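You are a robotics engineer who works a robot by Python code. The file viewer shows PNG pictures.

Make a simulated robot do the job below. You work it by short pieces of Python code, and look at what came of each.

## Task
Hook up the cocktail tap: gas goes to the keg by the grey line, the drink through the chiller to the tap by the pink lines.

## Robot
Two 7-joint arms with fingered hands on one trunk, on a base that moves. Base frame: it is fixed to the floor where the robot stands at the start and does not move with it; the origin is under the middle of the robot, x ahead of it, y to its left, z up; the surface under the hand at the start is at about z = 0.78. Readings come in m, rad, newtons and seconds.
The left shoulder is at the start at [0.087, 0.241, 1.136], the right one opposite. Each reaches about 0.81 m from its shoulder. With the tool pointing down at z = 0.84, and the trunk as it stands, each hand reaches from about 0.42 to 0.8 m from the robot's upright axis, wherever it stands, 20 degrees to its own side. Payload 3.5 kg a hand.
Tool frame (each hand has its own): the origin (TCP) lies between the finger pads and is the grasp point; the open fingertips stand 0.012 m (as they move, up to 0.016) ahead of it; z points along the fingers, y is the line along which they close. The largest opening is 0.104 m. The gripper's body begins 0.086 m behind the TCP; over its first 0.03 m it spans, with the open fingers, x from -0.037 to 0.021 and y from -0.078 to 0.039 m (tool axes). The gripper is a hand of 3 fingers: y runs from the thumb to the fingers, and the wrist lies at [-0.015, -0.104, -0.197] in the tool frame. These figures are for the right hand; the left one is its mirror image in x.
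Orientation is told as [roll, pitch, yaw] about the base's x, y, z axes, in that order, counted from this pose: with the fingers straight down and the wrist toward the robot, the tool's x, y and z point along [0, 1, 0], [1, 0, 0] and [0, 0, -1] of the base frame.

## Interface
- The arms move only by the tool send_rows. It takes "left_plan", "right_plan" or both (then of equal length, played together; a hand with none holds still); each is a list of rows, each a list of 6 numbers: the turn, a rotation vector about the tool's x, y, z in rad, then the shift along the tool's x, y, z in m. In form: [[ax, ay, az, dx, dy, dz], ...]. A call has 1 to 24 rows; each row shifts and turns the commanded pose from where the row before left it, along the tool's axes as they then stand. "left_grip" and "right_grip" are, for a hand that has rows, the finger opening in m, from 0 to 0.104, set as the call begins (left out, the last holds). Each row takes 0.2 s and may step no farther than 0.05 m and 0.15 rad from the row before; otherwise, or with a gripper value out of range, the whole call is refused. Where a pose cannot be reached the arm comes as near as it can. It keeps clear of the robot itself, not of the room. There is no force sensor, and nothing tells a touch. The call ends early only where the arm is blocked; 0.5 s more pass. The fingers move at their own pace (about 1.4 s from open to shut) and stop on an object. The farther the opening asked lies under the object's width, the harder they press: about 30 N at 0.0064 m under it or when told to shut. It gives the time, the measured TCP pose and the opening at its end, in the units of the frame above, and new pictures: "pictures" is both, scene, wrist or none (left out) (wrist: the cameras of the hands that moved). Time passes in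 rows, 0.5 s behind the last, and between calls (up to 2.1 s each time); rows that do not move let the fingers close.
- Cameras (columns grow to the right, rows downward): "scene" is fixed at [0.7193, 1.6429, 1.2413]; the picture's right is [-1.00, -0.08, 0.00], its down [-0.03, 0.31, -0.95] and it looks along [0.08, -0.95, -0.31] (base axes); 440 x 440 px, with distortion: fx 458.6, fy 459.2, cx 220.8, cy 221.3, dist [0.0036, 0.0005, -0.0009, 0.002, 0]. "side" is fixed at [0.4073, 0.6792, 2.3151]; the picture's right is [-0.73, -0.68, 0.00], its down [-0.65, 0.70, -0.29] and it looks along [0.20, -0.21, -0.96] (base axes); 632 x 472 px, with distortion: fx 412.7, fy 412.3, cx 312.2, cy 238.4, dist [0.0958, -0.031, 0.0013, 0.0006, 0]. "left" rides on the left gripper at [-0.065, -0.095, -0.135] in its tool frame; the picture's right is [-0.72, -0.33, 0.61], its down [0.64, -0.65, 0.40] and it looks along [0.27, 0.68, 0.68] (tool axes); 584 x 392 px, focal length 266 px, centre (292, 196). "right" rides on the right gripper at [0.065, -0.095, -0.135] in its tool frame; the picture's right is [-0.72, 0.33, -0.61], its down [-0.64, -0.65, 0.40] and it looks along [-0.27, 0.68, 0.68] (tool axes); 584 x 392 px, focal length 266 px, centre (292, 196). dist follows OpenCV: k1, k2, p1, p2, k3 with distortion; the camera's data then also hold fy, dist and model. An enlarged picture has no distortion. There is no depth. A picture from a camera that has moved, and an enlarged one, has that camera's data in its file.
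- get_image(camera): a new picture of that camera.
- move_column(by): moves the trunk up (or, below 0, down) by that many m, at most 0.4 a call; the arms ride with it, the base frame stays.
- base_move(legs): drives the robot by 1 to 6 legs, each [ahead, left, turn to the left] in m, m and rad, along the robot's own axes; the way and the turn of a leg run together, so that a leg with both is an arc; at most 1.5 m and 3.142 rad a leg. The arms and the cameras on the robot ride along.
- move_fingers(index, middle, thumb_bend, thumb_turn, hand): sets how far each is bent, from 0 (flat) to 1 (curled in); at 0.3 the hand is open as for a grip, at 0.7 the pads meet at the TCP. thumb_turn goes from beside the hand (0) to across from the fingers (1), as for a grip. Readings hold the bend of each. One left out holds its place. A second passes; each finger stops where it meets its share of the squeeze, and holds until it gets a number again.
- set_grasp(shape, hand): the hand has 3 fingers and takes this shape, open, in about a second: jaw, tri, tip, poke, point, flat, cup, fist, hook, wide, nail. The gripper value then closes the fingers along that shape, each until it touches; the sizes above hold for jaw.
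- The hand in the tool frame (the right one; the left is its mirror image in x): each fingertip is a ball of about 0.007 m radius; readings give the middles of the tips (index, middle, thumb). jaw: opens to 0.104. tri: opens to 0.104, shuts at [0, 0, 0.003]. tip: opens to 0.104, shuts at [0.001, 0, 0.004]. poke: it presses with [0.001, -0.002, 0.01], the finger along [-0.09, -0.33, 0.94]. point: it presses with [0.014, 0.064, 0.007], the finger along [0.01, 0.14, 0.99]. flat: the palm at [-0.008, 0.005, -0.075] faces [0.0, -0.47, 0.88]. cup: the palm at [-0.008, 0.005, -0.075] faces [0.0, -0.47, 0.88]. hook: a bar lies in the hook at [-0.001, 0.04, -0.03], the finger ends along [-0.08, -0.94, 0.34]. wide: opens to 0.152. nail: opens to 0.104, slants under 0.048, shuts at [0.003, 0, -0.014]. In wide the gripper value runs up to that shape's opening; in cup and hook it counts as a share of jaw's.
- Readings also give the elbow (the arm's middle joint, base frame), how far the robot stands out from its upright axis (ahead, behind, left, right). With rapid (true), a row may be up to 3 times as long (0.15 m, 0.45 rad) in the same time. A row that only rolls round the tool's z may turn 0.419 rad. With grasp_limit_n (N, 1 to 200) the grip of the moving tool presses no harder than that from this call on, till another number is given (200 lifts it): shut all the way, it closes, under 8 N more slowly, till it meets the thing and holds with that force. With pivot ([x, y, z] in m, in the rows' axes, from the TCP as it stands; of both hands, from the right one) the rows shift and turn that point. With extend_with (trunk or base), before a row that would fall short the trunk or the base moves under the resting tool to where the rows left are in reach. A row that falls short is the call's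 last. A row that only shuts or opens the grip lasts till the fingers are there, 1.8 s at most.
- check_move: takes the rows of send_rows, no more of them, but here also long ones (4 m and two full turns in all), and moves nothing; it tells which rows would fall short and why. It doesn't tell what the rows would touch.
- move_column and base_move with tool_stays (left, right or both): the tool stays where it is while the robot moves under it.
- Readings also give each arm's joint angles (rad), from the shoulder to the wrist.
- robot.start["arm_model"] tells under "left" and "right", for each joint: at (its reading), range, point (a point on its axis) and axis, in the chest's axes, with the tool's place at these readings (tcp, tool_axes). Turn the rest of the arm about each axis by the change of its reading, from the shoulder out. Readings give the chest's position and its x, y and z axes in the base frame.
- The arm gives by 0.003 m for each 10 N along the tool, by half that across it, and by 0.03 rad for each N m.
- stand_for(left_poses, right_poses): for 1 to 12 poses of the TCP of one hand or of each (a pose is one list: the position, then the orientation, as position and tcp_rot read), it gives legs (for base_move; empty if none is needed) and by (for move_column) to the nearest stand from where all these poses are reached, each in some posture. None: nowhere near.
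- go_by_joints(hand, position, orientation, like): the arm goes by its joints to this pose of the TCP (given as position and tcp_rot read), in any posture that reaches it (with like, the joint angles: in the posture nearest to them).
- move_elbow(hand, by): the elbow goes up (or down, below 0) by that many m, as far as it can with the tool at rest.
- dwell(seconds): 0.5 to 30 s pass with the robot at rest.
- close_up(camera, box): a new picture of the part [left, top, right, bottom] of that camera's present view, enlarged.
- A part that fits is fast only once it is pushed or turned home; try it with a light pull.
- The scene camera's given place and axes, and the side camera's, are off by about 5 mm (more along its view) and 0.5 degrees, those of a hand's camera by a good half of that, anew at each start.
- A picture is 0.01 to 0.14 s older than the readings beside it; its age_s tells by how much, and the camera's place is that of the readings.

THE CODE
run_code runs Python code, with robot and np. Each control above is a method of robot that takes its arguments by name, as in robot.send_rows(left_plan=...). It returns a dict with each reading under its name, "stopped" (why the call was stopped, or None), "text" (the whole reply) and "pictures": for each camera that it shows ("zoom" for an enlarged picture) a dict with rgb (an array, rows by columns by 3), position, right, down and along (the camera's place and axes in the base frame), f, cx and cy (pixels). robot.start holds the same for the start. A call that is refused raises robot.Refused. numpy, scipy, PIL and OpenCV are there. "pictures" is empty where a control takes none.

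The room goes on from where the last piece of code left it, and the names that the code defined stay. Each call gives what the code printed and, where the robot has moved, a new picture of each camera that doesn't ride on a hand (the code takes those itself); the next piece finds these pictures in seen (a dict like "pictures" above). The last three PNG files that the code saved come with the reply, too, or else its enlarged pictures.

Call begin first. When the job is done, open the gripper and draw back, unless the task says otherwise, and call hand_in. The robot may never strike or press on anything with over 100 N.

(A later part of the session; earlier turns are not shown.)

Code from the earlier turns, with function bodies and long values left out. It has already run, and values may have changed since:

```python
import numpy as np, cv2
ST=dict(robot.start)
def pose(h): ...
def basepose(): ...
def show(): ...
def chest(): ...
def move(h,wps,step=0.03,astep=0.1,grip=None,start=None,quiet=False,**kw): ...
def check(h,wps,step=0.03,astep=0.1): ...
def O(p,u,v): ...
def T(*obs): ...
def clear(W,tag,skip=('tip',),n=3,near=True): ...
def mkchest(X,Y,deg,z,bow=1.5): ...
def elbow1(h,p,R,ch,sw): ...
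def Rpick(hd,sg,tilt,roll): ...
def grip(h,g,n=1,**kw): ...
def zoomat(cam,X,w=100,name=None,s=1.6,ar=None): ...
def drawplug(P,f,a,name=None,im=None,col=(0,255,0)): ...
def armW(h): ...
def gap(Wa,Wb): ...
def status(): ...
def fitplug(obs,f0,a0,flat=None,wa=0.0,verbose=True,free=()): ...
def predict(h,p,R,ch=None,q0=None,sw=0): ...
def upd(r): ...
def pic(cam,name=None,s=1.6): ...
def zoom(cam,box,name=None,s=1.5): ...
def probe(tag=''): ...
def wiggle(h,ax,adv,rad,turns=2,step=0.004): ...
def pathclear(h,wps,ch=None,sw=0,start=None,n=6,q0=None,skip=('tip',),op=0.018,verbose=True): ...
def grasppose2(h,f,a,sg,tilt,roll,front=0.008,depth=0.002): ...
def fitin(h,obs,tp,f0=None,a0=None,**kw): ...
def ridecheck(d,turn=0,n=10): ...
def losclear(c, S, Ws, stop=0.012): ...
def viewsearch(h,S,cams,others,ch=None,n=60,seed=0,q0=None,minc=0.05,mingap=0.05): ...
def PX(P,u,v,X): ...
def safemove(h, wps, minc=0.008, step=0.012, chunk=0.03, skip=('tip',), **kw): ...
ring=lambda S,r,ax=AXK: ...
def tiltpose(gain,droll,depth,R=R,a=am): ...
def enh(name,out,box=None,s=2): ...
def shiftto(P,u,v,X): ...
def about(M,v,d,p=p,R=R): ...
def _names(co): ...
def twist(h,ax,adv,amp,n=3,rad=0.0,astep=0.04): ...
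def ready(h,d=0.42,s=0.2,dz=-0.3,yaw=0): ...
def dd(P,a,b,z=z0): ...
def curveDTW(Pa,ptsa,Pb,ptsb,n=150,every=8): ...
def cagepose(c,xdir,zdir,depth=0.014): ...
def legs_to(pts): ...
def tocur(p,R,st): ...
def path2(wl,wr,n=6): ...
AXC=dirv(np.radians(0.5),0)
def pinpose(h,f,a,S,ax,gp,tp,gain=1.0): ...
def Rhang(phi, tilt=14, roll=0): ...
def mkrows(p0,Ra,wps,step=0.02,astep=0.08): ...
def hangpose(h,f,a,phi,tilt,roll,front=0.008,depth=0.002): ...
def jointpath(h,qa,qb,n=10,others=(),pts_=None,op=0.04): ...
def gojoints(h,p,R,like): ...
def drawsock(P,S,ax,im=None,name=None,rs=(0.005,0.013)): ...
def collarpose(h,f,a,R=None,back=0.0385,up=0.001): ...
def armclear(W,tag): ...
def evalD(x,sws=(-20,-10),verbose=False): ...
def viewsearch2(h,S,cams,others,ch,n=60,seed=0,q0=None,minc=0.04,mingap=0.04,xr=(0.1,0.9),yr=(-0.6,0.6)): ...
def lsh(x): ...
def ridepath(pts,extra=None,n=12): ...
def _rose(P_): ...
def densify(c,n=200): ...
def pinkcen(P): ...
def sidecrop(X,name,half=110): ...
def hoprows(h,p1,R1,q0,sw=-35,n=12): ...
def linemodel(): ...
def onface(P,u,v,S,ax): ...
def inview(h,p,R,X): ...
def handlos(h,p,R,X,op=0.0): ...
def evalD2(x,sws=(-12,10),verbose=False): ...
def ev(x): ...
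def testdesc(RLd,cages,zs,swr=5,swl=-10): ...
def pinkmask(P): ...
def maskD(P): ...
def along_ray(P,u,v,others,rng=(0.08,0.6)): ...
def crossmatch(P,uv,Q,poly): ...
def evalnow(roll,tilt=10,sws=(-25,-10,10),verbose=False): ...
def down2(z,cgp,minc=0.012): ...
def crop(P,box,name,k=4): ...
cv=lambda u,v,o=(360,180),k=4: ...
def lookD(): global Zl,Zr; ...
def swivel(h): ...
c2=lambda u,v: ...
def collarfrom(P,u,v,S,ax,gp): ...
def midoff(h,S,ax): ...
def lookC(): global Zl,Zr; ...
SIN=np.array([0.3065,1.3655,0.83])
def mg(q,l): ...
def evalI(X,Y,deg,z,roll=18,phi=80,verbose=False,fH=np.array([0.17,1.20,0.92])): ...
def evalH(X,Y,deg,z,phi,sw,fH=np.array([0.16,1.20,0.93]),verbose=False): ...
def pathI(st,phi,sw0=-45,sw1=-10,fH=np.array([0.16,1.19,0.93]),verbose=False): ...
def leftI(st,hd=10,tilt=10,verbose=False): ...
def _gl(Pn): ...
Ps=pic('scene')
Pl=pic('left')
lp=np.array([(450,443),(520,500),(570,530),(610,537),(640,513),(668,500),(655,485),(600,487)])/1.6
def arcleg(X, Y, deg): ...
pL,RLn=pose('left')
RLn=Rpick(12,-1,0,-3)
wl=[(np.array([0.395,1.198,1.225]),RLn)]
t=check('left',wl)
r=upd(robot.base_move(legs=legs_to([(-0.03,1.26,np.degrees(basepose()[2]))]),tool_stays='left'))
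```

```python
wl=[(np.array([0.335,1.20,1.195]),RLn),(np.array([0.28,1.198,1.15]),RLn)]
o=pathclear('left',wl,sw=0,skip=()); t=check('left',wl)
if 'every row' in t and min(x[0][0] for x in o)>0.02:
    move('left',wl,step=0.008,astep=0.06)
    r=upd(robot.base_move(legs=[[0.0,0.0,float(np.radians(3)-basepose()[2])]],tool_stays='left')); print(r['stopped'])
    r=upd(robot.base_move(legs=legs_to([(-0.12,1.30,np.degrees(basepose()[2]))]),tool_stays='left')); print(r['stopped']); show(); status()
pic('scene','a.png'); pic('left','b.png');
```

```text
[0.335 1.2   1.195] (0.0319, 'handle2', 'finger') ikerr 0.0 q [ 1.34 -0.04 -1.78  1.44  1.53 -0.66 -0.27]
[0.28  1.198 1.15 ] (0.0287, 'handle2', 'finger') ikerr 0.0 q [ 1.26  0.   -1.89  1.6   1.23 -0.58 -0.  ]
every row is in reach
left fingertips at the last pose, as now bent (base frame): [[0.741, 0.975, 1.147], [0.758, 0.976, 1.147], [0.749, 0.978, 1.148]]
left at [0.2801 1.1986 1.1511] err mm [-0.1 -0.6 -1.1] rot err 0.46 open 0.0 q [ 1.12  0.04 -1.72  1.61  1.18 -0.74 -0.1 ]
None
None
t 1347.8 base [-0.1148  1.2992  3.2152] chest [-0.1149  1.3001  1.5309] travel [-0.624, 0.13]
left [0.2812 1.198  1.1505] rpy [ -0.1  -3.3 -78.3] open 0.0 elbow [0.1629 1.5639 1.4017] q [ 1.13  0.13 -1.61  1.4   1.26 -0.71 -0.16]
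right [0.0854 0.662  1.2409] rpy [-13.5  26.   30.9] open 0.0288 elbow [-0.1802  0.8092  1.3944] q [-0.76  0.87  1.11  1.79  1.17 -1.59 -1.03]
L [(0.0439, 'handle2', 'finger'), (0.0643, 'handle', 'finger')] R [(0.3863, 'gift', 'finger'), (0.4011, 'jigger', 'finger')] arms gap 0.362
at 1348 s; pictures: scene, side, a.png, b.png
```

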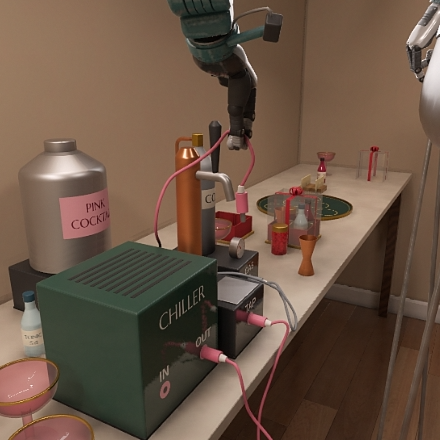

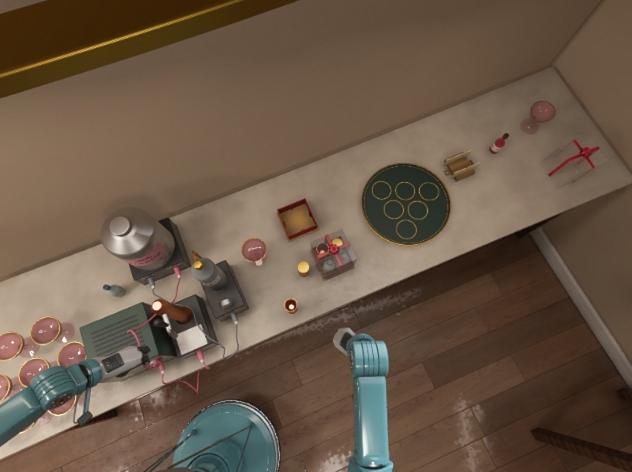

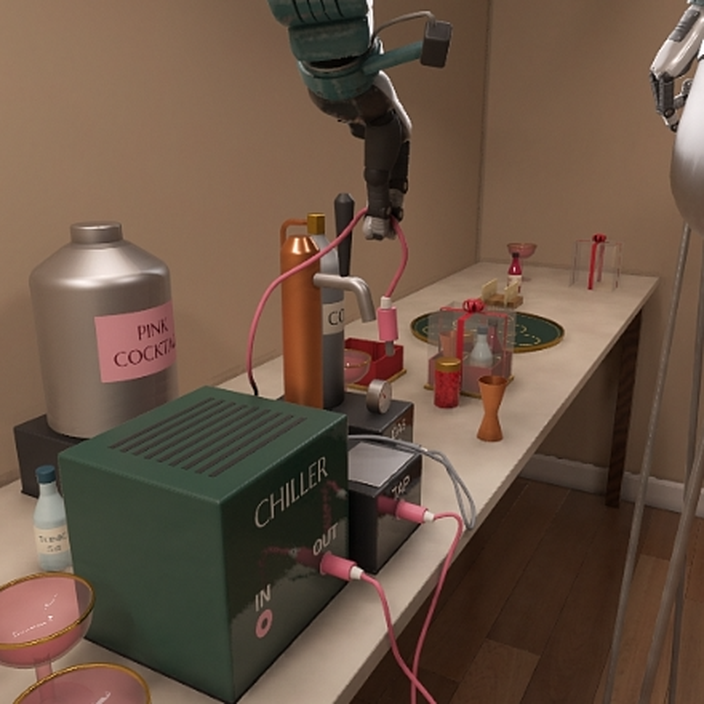

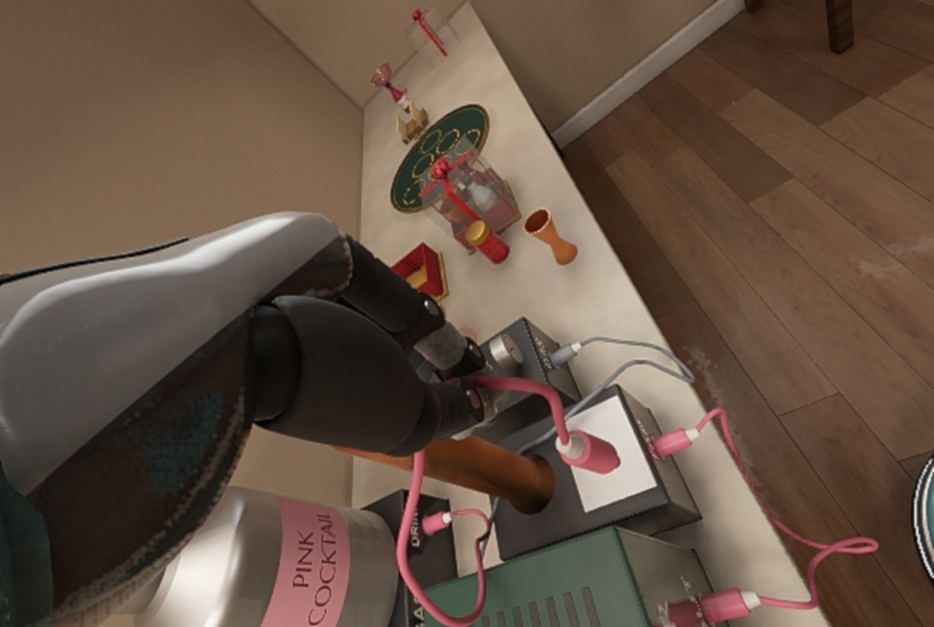

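```python
Ps=pic('scene'); Pl=pic('left'); Pd=pic('side')
lp=np.array([(420,455),(410,505),(402,550),(420,595),(452,622),(478,612),(482,580),(480,548),(490,527),(475,513),(452,516)])/1.6
for uv in [(345,235),(315,258),(275,283),(255,320),(249,360),(255,393)]: print(uv,crossmatch(Ps,(uv[0]/1.6,uv[1]/1.6),Pl,lp))
Zs=zoom('side',[90,250,230,390],'a.png',1.5)
Zc=zoom('scene',[120,110,280,290],'b.png',1.6)
```

```text
(345, 235) (array([0.289, 1.252, 1.15 ]), np.float64(0.0))
(315, 258) (array([0.348, 1.206, 1.119]), np.float64(0.0))
(275, 283) (array([0.383, 1.224, 1.094]), np.float64(0.7))
(255, 320) (array([0.39 , 1.249, 1.062]), np.float64(0.2))
(249, 360) (array([0.398, 1.251, 1.022]), np.float64(0.0))
(255, 393) (array([0.459, 1.164, 0.948]), np.float64(0.1))
at 1348 s; pictures: a.png, b.png
```

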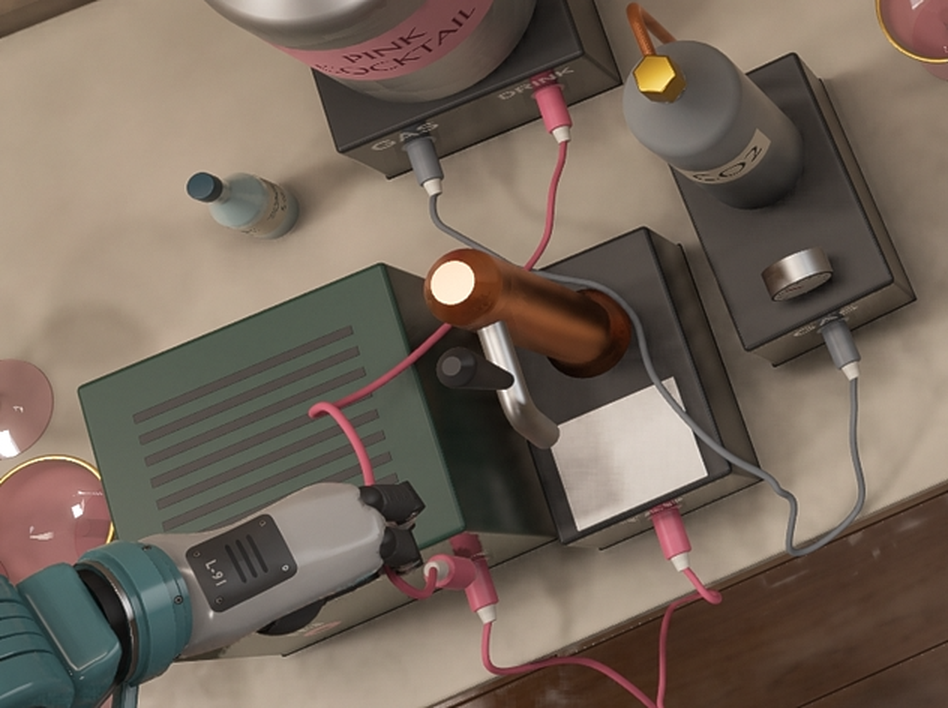

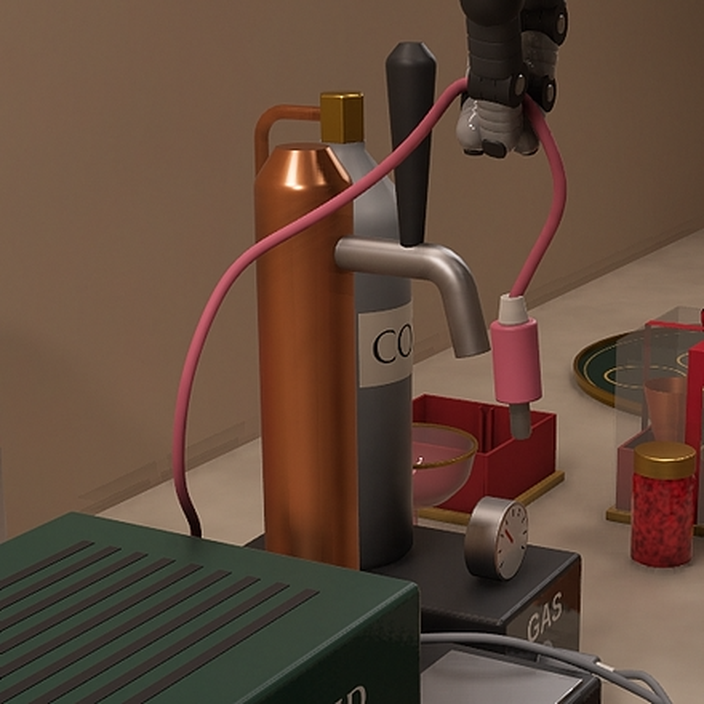

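```python
RLn2=Rpick(15,-1,0,-3)
wl=[(np.array([0.24,1.185,1.125]),RLn2),(np.array([0.20,1.145,1.085]),RLn2)]
o=pathclear('left',wl,sw=0,skip=()); t=check('left',wl)
if 'every row' in t and min(x[0][0] for x in o)>0.02: move('left',wl,step=0.008,astep=0.06)
Zs=zoom('side',[100,280,240,420],'a.png',1.5); Zc=zoom('scene',[130,130,330,330],'b.png',1.6); pic('left','c.png');
```

```text
[0.24  1.185 1.125] (0.0482, 'handle2', 'finger') ikerr 0.0 q [ 1.22  0.09 -1.87  1.5   1.02 -0.55  0.3 ]
[0.2   1.145 1.085] (0.0591, 'handle', 'finger') ikerr 0.0 q [ 1.15 -0.06 -1.97  1.41  0.81 -0.52  0.53]
every row is in reach
left fingertips at the last pose, as now bent (base frame): [[0.646, 0.958, 1.082], [0.664, 0.96, 1.083], [0.654, 0.962, 1.084]]
left at [0.199  1.1451 1.0854] err mm [ 1.  -0.1 -0.4] rot err 0.19 open 0.0 q [ 0.92  0.   -1.68  1.41  0.79 -0.7   0.21]
at 1353 s; pictures: scene, side, a.png, b.png, c.png
```

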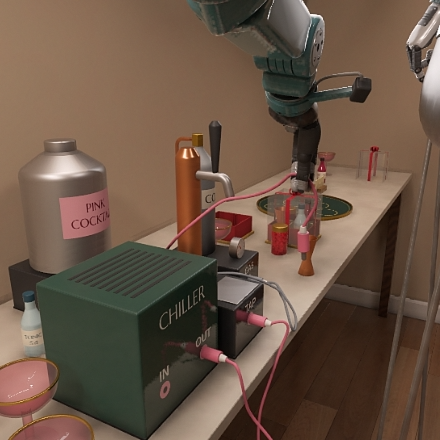

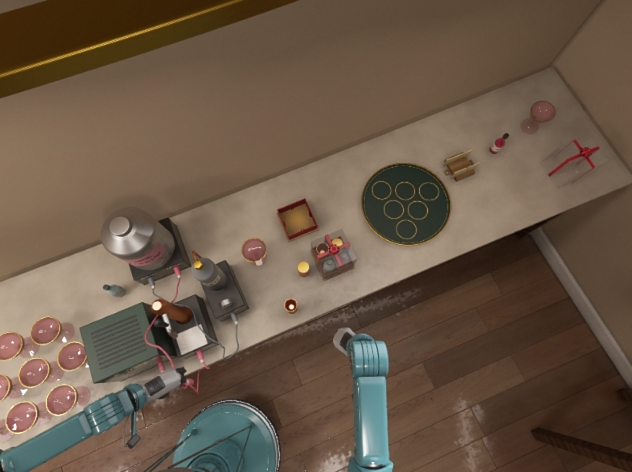

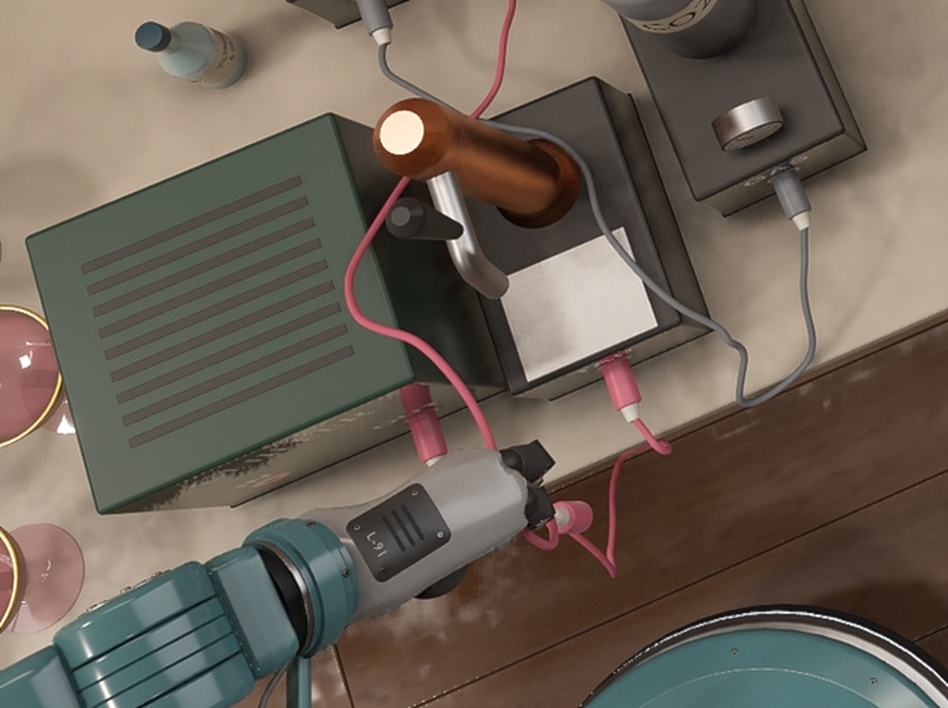

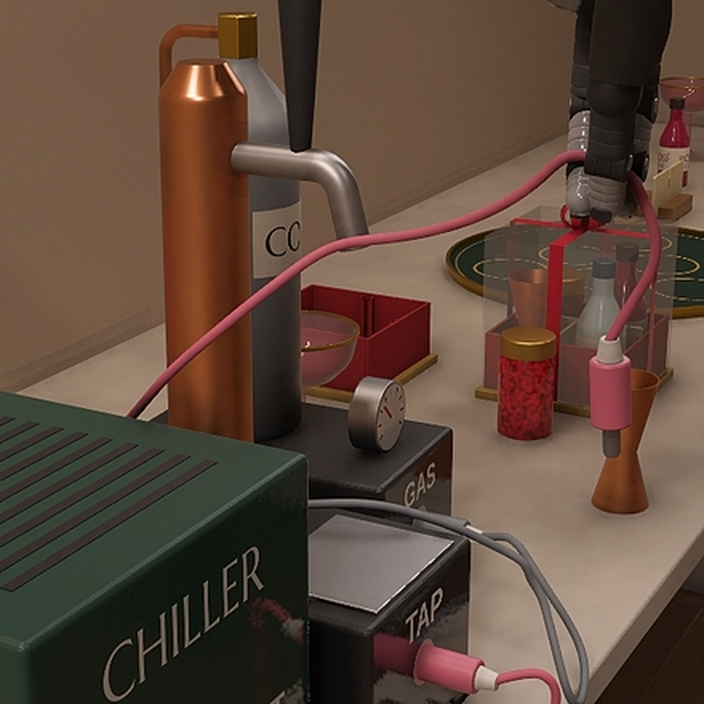

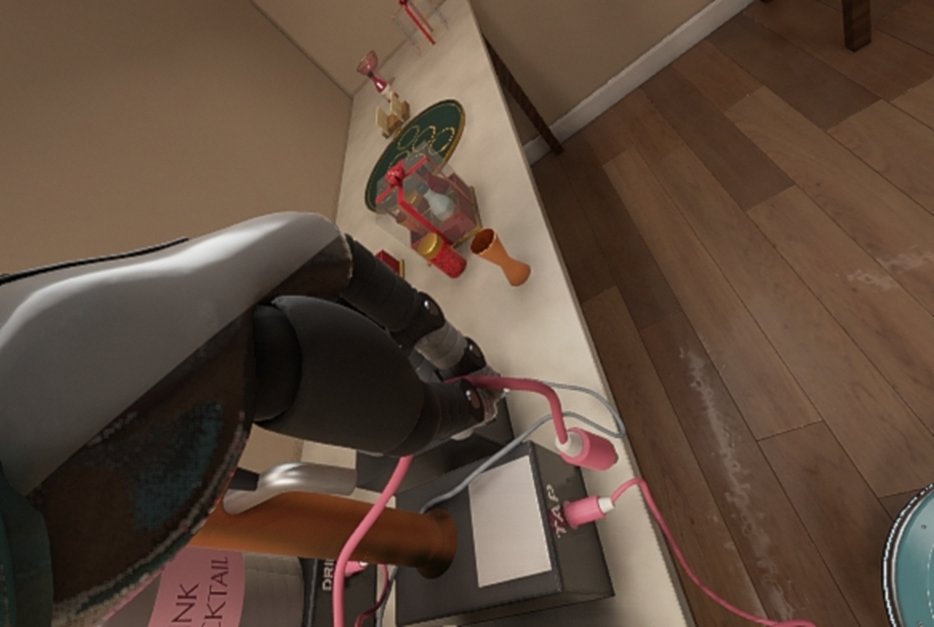

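```python
def cm(P,uv,Q,poly): return crossmatch(P,O(P,*uv)[1:],Q,[O(Q,*w)[1:] for w in poly])
sp=[(512,0),(500,70),(478,115),(405,182),(370,235),(349,280),(360,318),(410,340),(455,380),(485,425),(493,450)]
for uv in [(135,412),(180,362),(240,310),(300,265),(360,242),(430,232),(500,205),(570,160)]: print(uv,cm(Zc,uv,Zs,sp))
print('A2 collar',T((Zc,610,342),(Zs,557,517)))
```

```text
(135, 412) (array([0.454, 1.144, 0.939]), np.float64(0.0))
(180, 362) (array([0.37 , 1.223, 1.005]), np.float64(0.2))
(240, 310) (array([0.344, 1.213, 1.031]), np.float64(0.1))
(300, 265) (array([0.325, 1.192, 1.049]), np.float64(0.8))
(360, 242) (array([0.303, 1.175, 1.058]), np.float64(0.2))
(430, 232) (array([0.275, 1.161, 1.063]), np.float64(0.6))
(500, 205) (array([0.246, 1.151, 1.077]), np.float64(0.1))
(570, 160) (array([0.227, 1.141, 1.099]), np.float64(17.0))
A2 collar (array([0.1951, 1.1451, 1.0193]), array([0.2, 0.2]))
at 1353 s; pictures: none, as the robot has not moved
```

```python
wl=[(np.array([0.17,1.11,1.06]),RLn2),(np.array([0.155,1.11,0.995]),RLn2)]
o=pathclear('left',wl,sw=0,skip=()); t=check('left',wl)
if 'every row' in t and min(x[0][0] for x in o)>0.02: move('left',wl,step=0.008,astep=0.06)
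Zs=zoom('side',[100,280,240,420],'a.png',1.5); Zc=zoom('scene',[150,170,350,370],'b.png',1.6); pic('left','c.png');
```

```text
[0.17 1.11 1.06] (0.0865, 'handle', 'finger') ikerr 0.0 q [ 1.09 -0.19 -2.05  1.3   0.7  -0.49  0.68]
[0.155 1.11  0.995] (0.1152, 'handle', 'finger') ikerr 0.0 q [ 0.95 -0.26 -2.15  1.07  0.61 -0.35  0.73]
every row is in reach
left fingertips at the last pose, as now bent (base frame): [[0.592, 0.944, 0.991], [0.61, 0.947, 0.992], [0.6, 0.948, 0.993]]
left at [0.1557 1.1103 0.9955] err mm [-0.7 -0.3 -0.5] rot err 0.35 open 0.0 q [ 0.64 -0.16 -1.64  1.07  0.61 -0.56  0.1 ]
at 1358 s; pictures: scene, side, a.png, b.png, c.png
```

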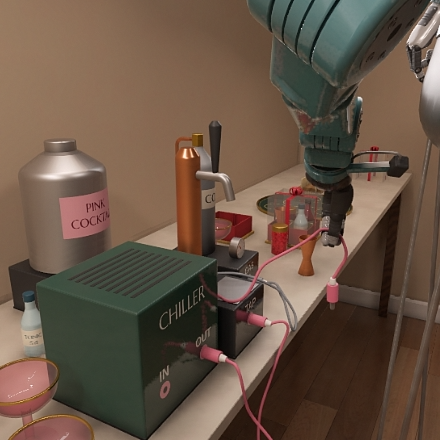

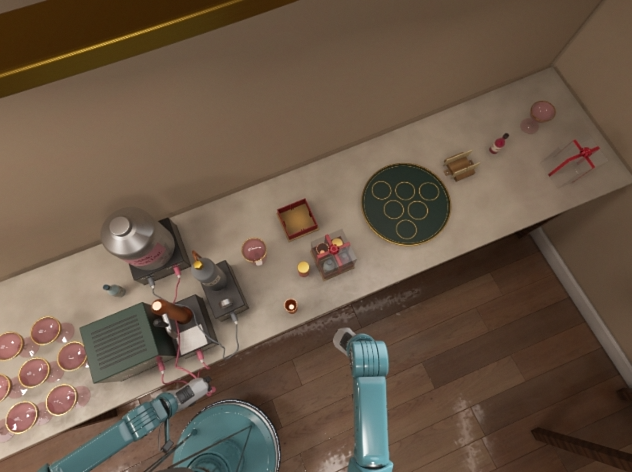

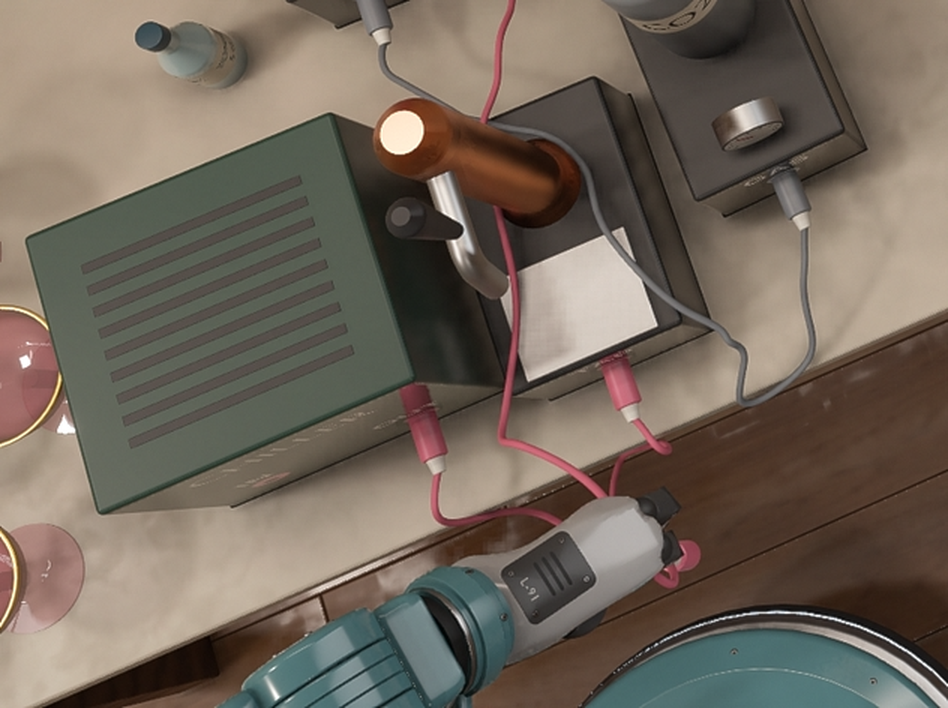

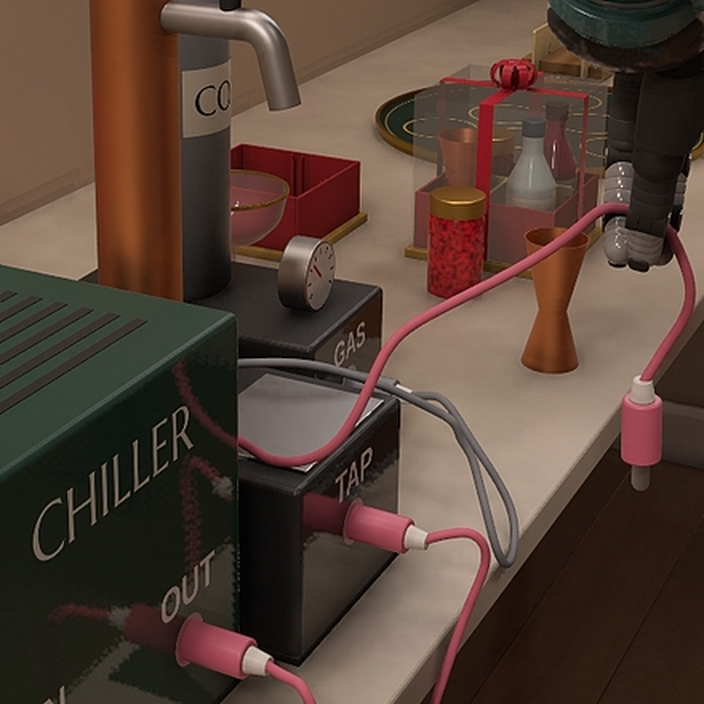

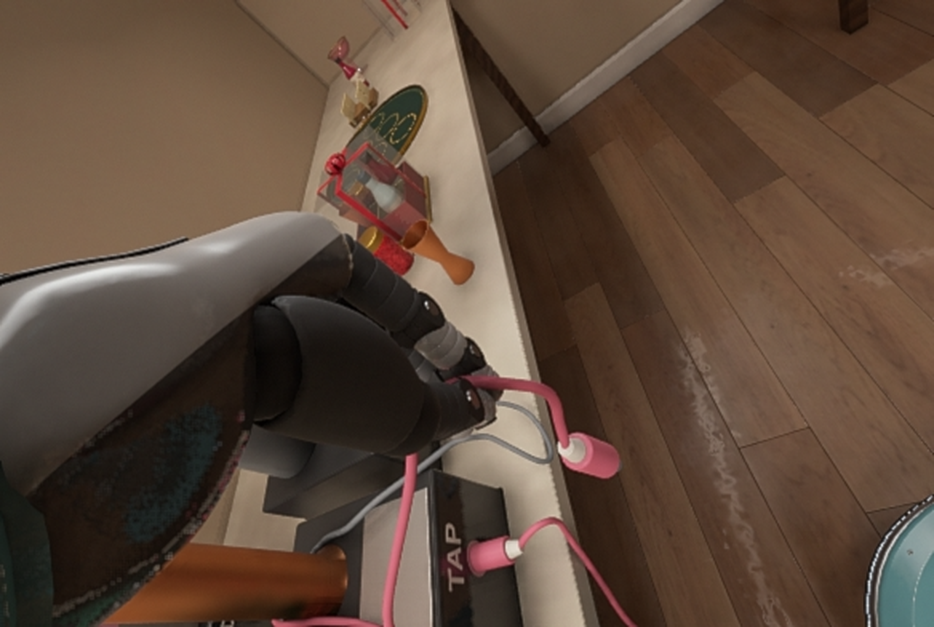

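```python
wl=[(np.array([0.16,1.18,1.015]),RLn2)]
o=pathclear('left',wl,sw=0,skip=()); t=check('left',wl)
if 'every row' in t: move('left',wl,step=0.008,astep=0.06)
r=upd(robot.move_column(by=-0.15,tool_stays='left')); print(r['stopped']); show()
r=upd(robot.base_move(legs=legs_to([(-0.16,1.34,np.degrees(basepose()[2]))]),tool_stays='left')); print(r['stopped']); show(); status()
print(chest()[1].round(3))
pic('left','c.png');
```

```text
[0.16  1.18  1.015] (0.115, 'handle', 'finger') ikerr 0.0 q [ 1.02  0.   -2.09  1.41  0.47 -0.44  0.78]
every row is in reach
left fingertips at the last pose, as now bent (base frame): [[0.625, 1.006, 1.011], [0.642, 1.008, 1.012], [0.633, 1.01, 1.013]]
left at [0.1614 1.1804 1.0149] err mm [-1.4 -0.4  0.1] rot err 0.43 open 0.0 q [ 0.68  0.09 -1.61  1.4   0.62 -0.65  0.11]
None
t 1364.1 base [-0.1149  1.2992  3.2152] chest [-0.1055  1.2991  1.3802] travel [-0.474, 0.28]
left [0.1601 1.1795 1.0159] rpy [ -0.3  -2.8 -75.1] open 0.0 elbow [0.1284 1.5702 1.1791] q [ 0.87  0.15 -1.48  1.88  0.68 -1.07  0.3 ]
right [0.0838 0.6603 1.0905] rpy [-13.6  26.   30.9] open 0.0288 elbow [-0.1664  0.8182  1.2246] q [-0.64  0.81  1.13  1.8   1.1  -1.67 -1.09]
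None
t 1366.5 base [-0.1606  1.34    3.1579] chest [-0.1516  1.3421  1.3804] travel [-0.475, 0.28]
left [0.1599 1.1812 1.0155] rpy [ -0.3  -2.8 -75.2] open 0.0 elbow [0.0909 1.565  1.1925] q [ 0.92  0.   -1.45  1.6   0.78 -1.    0.18]
right [0.0406 0.7025 1.0916] rpy [-13.6  26.   30.9] open 0.0288 elbow [-0.2124  0.8612  1.2255] q [-0.64  0.81  1.13  1.8   1.1  -1.67 -1.09]
L [(0.1148, 'handle', 'finger'), (0.1381, 'chiller', 'finger')] R [(0.296, 'jigger', 'finger'), (0.3173, 'gift', 'finger')] arms gap 0.264
[[ 0.998 -0.054  0.03 ]
 [ 0.054  0.998  0.002]
 [-0.03  -0.     1.   ]]
at 1367 s; pictures: scene, side, c.png
```

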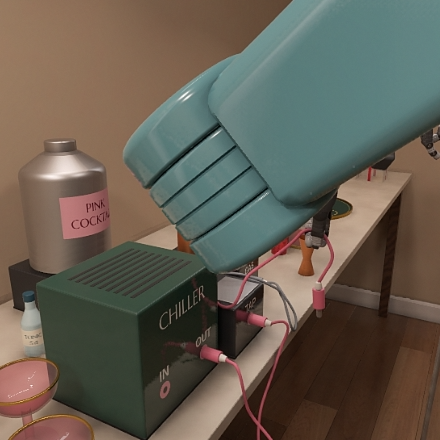

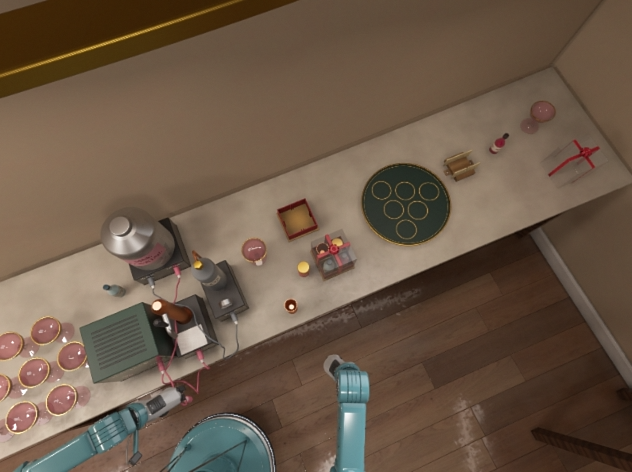

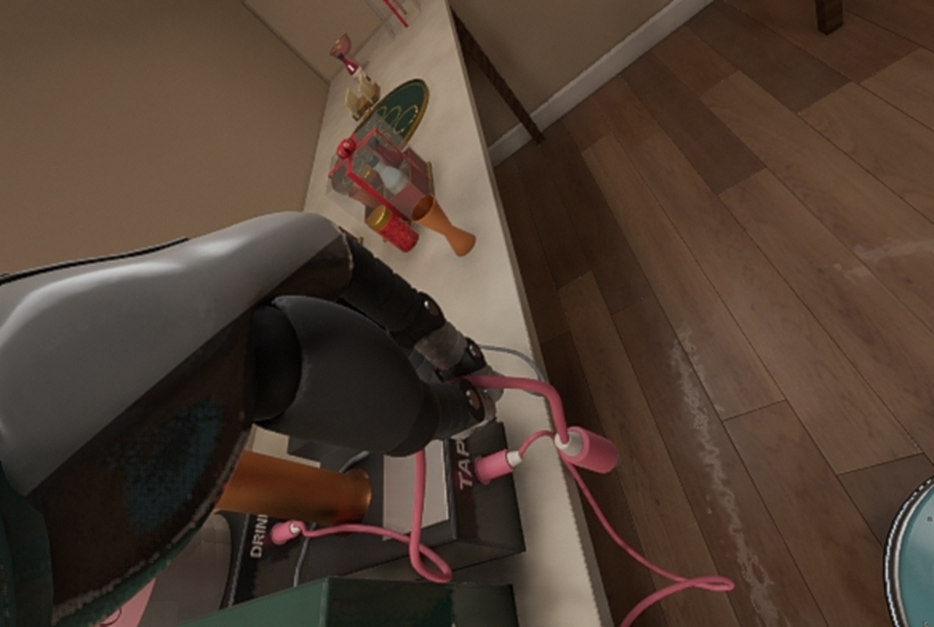

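```python
upd(robot.set_grasp(shape='jaw',hand='right')); grip('right',0.034)
fA=np.array([0.157,1.181,0.909]); PHI=90
pG,RG,app=hangpose('right',fA,[0,0,-1],PHI,16,-4,depth=0.001); print(pG,app)
Wl=armW('left')[0]; q=[-0.2,0.5,0.2,1.7,1.8,-0.7,0]
for d in (0,0.06,0.13):
    for sw in (-45,-25):
        qq,err,W,tag=predict('right',pG-app*d,RG,None,q,sw); print(d,sw,qq.round(2),round(err,4),clear(W,tag,skip=(),n=2),round(gap(W,Wl),3))
qS=predict('right',pG-app*0.13,RG,None,q,-35)[0]
jointpath('right',ST['right_joint angles'],qS,n=6,others=(Wl,))
b=basepose(); print(pathI((b[0],b[1],np.degrees(b[2]),1.38),90,fH=fA,verbose=True))
```

```text
right open 0.0346 tips [[0.0057, 0.0227, 0.004], [-0.0107, 0.0237, 0.0042], [0.0, -0.0242, 0.0037]] bend [0.58, 0.57, 0.56, 1.0]
[0.1568 1.1792 0.9287] [0. 1. 0.]
0 -45 [-0.39  0.31  0.06  1.56  1.99 -0.82 -0.54] 0.0 [(0.0961, 'tapbase', 'finger'), (0.1195, 'chiller', 'finger')] 0.052
0 -25 [-0.37  0.54 -0.21  1.56  2.4  -0.62 -0.76] 0.0 [(0.0961, 'tapbase', 'finger'), (0.1195, 'chiller', 'finger')] 0.052
0.06 -45 [-0.35  0.28  0.27  1.45  1.93 -1.05 -0.51] 0.0 [(0.0961, 'tapbase', 'finger'), (0.1349, 'handle', 'finger')] 0.075
0.06 -25 [-0.39  0.5   0.01  1.45  2.27 -0.85 -0.66] 0.0 [(0.0961, 'tapbase', 'finger'), (0.1349, 'handle', 'finger')] 0.075
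0.13 -45 [-0.27  0.33  0.44  1.27  1.91 -1.27 -0.54] 0.0 [(0.1055, 'tapbase', 'finger'), (0.1392, 'counter', 'finger')] 0.119
0.13 -25 [-0.33  0.52  0.18  1.27  2.23 -1.08 -0.65] 0.0 [(0.1055, 'tapbase', 'finger'), (0.1392, 'counter', 'finger')] 0.119
0.0 [0.038 0.703 1.09 ] [(0.2872, 'jigger', 'finger')] [np.float64(0.264)] plugdir [ 0.51 -0.86 -0.01]
0.17 [0.055 0.759 1.033] [(0.2323, 'jigger', 'finger')] [np.float64(0.264)] plugdir [ 0.45 -0.87 -0.22]
0.33 [0.073 0.821 0.991] [(0.1977, 'jigger', 'finger')] [np.float64(0.264)] plugdir [ 0.37 -0.82 -0.44]
0.5 [0.092 0.884 0.962] [(0.1855, 'jigger', 'finger')] [np.float64(0.241)] plugdir [ 0.29 -0.7  -0.65]
0.67 [0.113 0.944 0.945] [(0.1755, 'counter', 'finger')] [np.float64(0.194)] plugdir [ 0.2  -0.52 -0.83]
0.83 [0.135 0.999 0.935] [(0.1388, 'tapbase', 'finger')] [np.float64(0.152)] plugdir [ 0.1  -0.29 -0.95]
1.0 [0.157 1.049 0.929] [(0.097, 'tapbase', 'finger')] [np.float64(0.12)] plugdir [-0.   -0.04 -1.  ]
[0.28  1.367 0.831] [ 0.94  0.07 -1.71  0.98  1.01 -0.68 -0.53] [(0.0138, 'chiller', 'flange'), (0.0766, 'glasses', 'palm')]
[0.25  1.367 0.851] [ 0.96  0.16 -1.74  1.23  0.87 -0.77 -0.31] [(0.0357, 'chiller', 'tip'), (0.0539, 'counter', 'tip')]
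[0.2  1.24 0.93] [ 0.92  0.69 -1.57  1.93  0.76 -0.98 -0.28] [(0.0855, 'chiller', 'tip'), (0.1, 'tapbase', 'tip')]
[0.193 1.23  0.93 ] [ 0.66  0.81 -1.25  1.9   0.97 -0.85 -0.34] [(0.0822, 'chiller', 'finger'), (0.0872, 'handle', 'wrist')]
[0.186 1.22  0.93 ] [ 0.34  0.83 -0.88  1.84  1.24 -0.77 -0.46] [(0.0744, 'chiller', 'finger'), (0.086, 'handle', 'flange')]
[0.178 1.21  0.929] [ 0.06  0.76 -0.55  1.76  1.51 -0.75 -0.58] [(0.0715, 'chiller', 'finger'), (0.0852, 'handle', 'palm')]
[0.171 1.199 0.929] [-0.15  0.63 -0.29  1.67  1.74 -0.77 -0.65] [(0.0833, 'chiller', 'finger'), (0.0849, 'handle', 'finger')]
[0.164 1.189 0.929] [-0.29  0.47 -0.1   1.59  1.91 -0.81 -0.64] [(0.0907, 'tapbase', 'finger'), (0.1014, 'chiller', 'finger')]
[0.157 1.179 0.929] [-0.39  0.3   0.06  1.54  2.01 -0.83 -0.55] [(0.0958, 'tapbase', 'finger'), (0.1195, 'chiller', 'finger')]
[0.157 1.079 0.929] [-0.31  0.3   0.38  1.35  1.93 -1.19 -0.53] [(0.0991, 'tapbase', 'finger'), (0.1391, 'counter', 'finger')]
0.473985987768324
at 1372 s; pictures: scene, side
```

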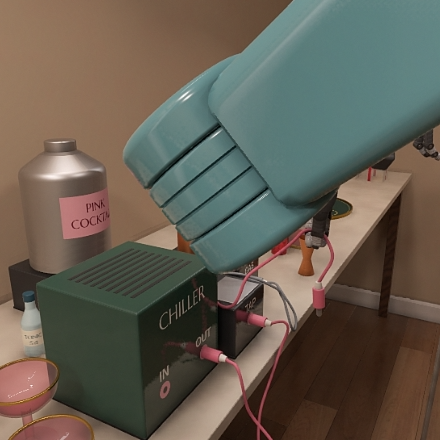

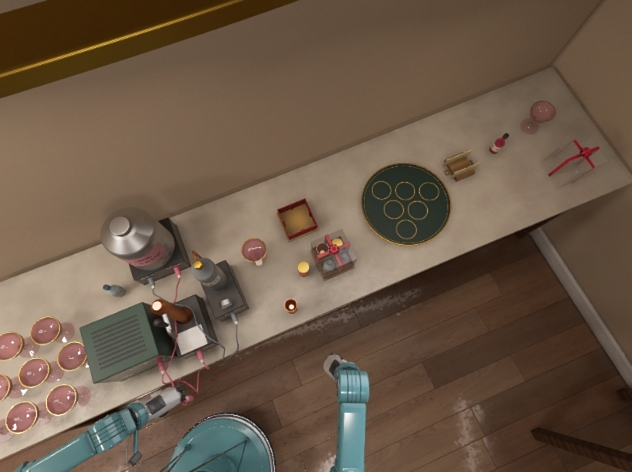

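```python
PHI=82
pG,RG,app=hangpose('right',fA,[0,0,-1],PHI,16,-4,depth=0.001)
wp=[(pG-app*0.11,RG)]
o=pathclear('right',wp,sw=-35,skip=(),n=8); t=check('right',wp)
if 'every row' in t and o[0][0][0]>0.05: move('right',wp,step=0.025,astep=0.1)
show(); status()
upd(robot.dwell(seconds=10))
Zr=zoomat('right',fA+[0,0,0.015],110,'a.png',1.5); Zc=zoomat('scene',fA+[0,0,0.015],75,'b.png',1.5); Zl=zoomat('left',fA+[0,0,0.015],110,'c.png',1.5)
```

```text
[0.141 1.07  0.929] (0.1179, 'tapbase', 'finger') ikerr 0.0 q [-0.45  0.3   0.35  1.45  2.05 -1.02 -0.57]
every row is in reach
right fingertips at the last pose, as now bent (base frame): [[0.589, 0.908, 0.933], [0.587, 0.904, 0.917], [0.55, 0.934, 0.928]]
right at [0.141  1.0701 0.9274] err mm [0.2 0.1 1.3] rot err 0.32 open 0.0349 q [-0.36  0.11  0.58  1.45  1.79 -1.22 -0.49]
t 1375.7 base [-0.1606  1.3401  3.1579] chest [-0.1514  1.3422  1.3802] travel [-0.475, 0.28]
left [0.1599 1.1814 1.0152] rpy [ -0.3  -2.8 -75.2] open 0.0 elbow [0.0929 1.5668 1.1932] q [ 0.92  0.   -1.45  1.6   0.78 -1.    0.18]
right [0.141  1.0701 0.9274] rpy [ 74.1   0.  -12.3] open 0.0349 elbow [-0.2043  1.0468  1.0977] q [-0.36  0.11  0.58  1.45  1.79 -1.22 -0.49]
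L [(0.1147, 'handle', 'finger'), (0.1379, 'chiller', 'finger')] R [(0.1178, 'tapbase', 'finger'), (0.1451, 'counter', 'finger')] arms gap 0.106
at 1386 s; pictures: scene, side, a.png, b.png, c.png
```

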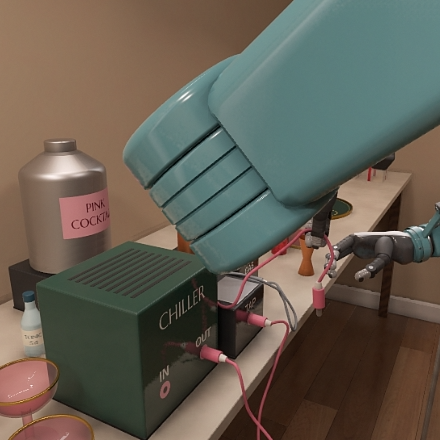

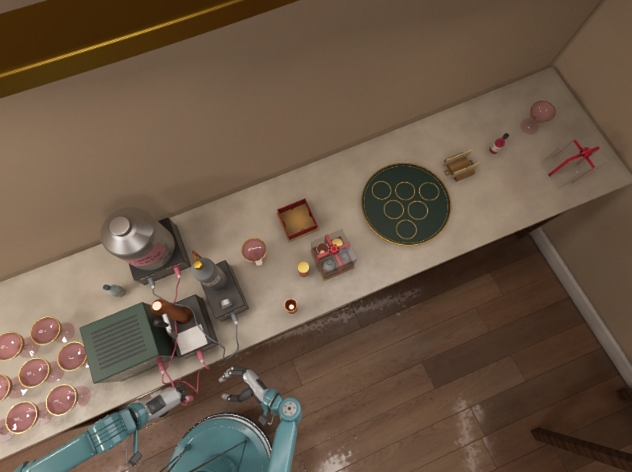

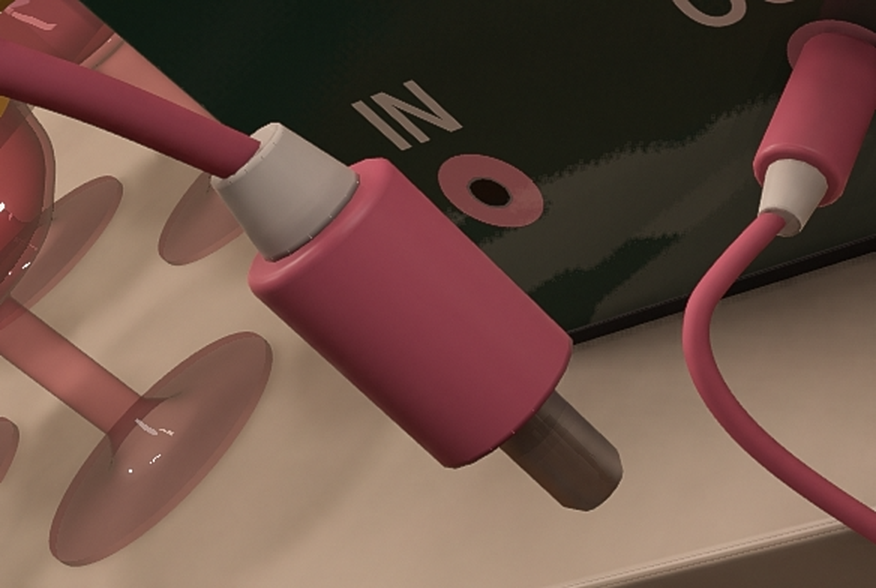

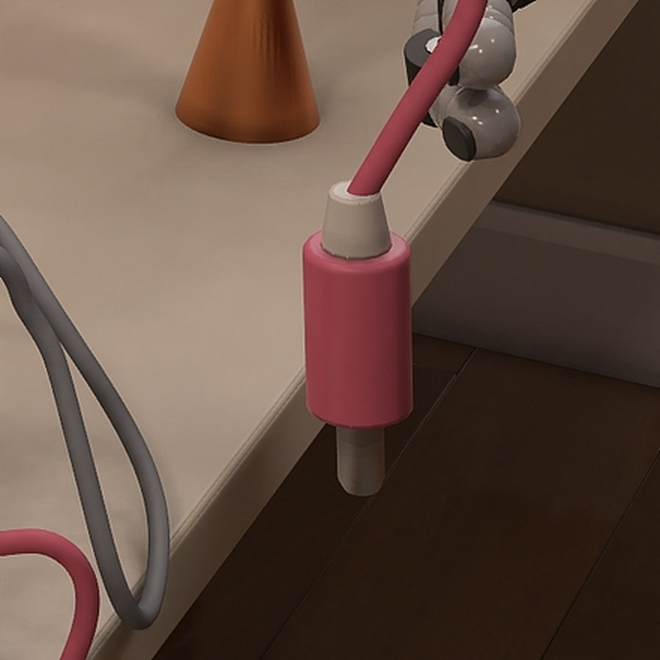

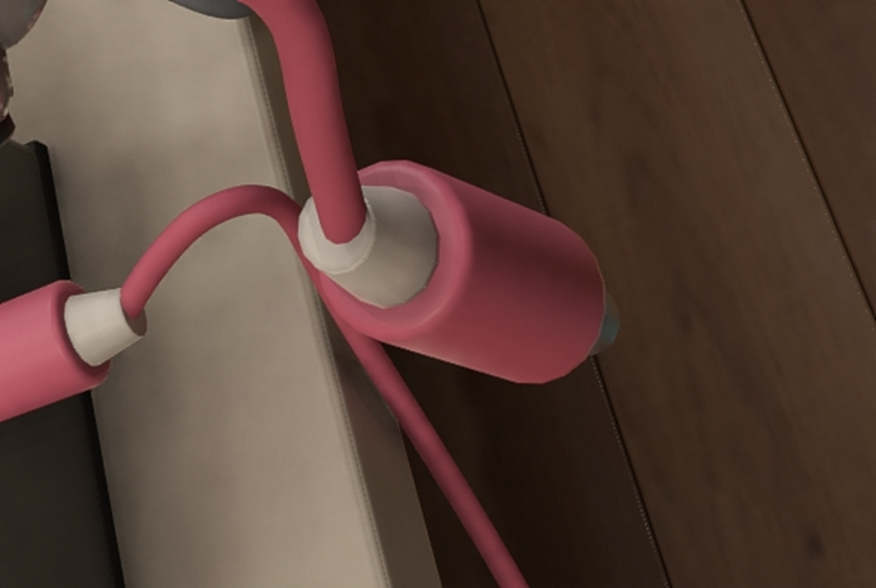

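```python
obsR=[(Zr,-0.040,246,153),(Zr,'b',400,173),(Zr,'b',562,332),(Zr,'b',262,300),(Zr,'b',435,458),(Zr,'p',557,394),(Zr,'p',614,449),(Zr,'p',504,452),(Zr,'p',556,500),(Zr,'fc',572,352),(Zr,'fc',457,467)]
obsL=[(Zl,-0.040,336,231),(Zl,'b',425,168),(Zl,'b',560,224),(Zl,'b',378,342),(Zl,'b',510,380)]
obsS=[(Zc,-0.040,354,190),(Zc,'b',303,265),(Zc,'b',307,400),(Zc,'b',410,265),(Zc,'b',412,400)]
f,a=fitplug(obsR,fA,[0,0,-1.]); f,a=fitplug(obsR+obsL+obsS,f,a,free=(Zl,Zc)); f3,a3=fitplug(obsR+obsL+obsS,f,a)
print('IN hole',onface(Zr,489,191,SIN,AXC))
drawplug(Zr,f,a,'a.png')
Zr2=zoomat('right',fA+[0,0,0.015],110); print(pinkcen(Zr),pinkcen(Zr2))
```

```text
face [0.1513 1.179  0.911 ] axis [-0.1395 -0.1273 -0.982 ] heading -137.6 elev -79.1 rms mm 0.08 shift []
face [0.1508 1.1781 0.9122] axis [-0.0762 -0.0328 -0.9966] heading -156.7 elev -85.2 rms mm 0.08 shift [[-0.9237 -2.3779  0.4556]
 [-4.2304  7.5812  5.402 ]]
face [0.1521 1.1801 0.9112] axis [-0.0765 -0.0335 -0.9965] heading -156.3 elev -85.2 rms mm 0.14 shift []
IN hole [0.3065 1.3671 0.8301]
[498.5 281.5] [503.1 279.1]
at 1386 s; pictures: a.png
```

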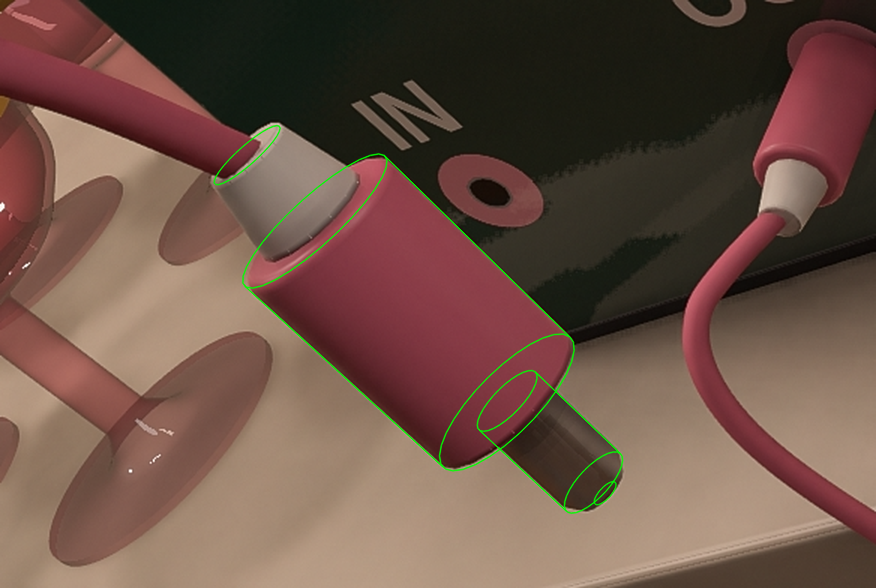

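```python
f=(f+f3)/2
pG,RG,app=hangpose('right',f,a,PHI,16,-4,depth=0.0007)
move('right',[(pG-app*0.06,RG),(pG-app*0.028,RG)],step=0.012); status()
upd(robot.dwell(seconds=2))
Zr=zoom('right',[190,190,370,320],'a.png',1.5); Zc=zoomat('scene',f+[0,0,0.015],75,'b.png',1.5); Zl=zoomat('left',f+[0,0,0.015],150,'c.png',1.5)
drawplug(Zr,f,a,'a.png');
```

```text
right at [0.1467 1.1508 0.9328] err mm [ 1.9 -0.9 -0.2] rot err 0.27 open 0.0349 q [-0.5   0.18  0.23  1.7   1.78 -0.82 -0.35]
L [(0.1147, 'handle', 'finger'), (0.1379, 'chiller', 'finger')] R [(0.1119, 'tapbase', 'finger'), (0.1418, 'handle', 'finger')] arms gap 0.061
at 1390 s; pictures: scene, side, b.png, c.png, a.png
```

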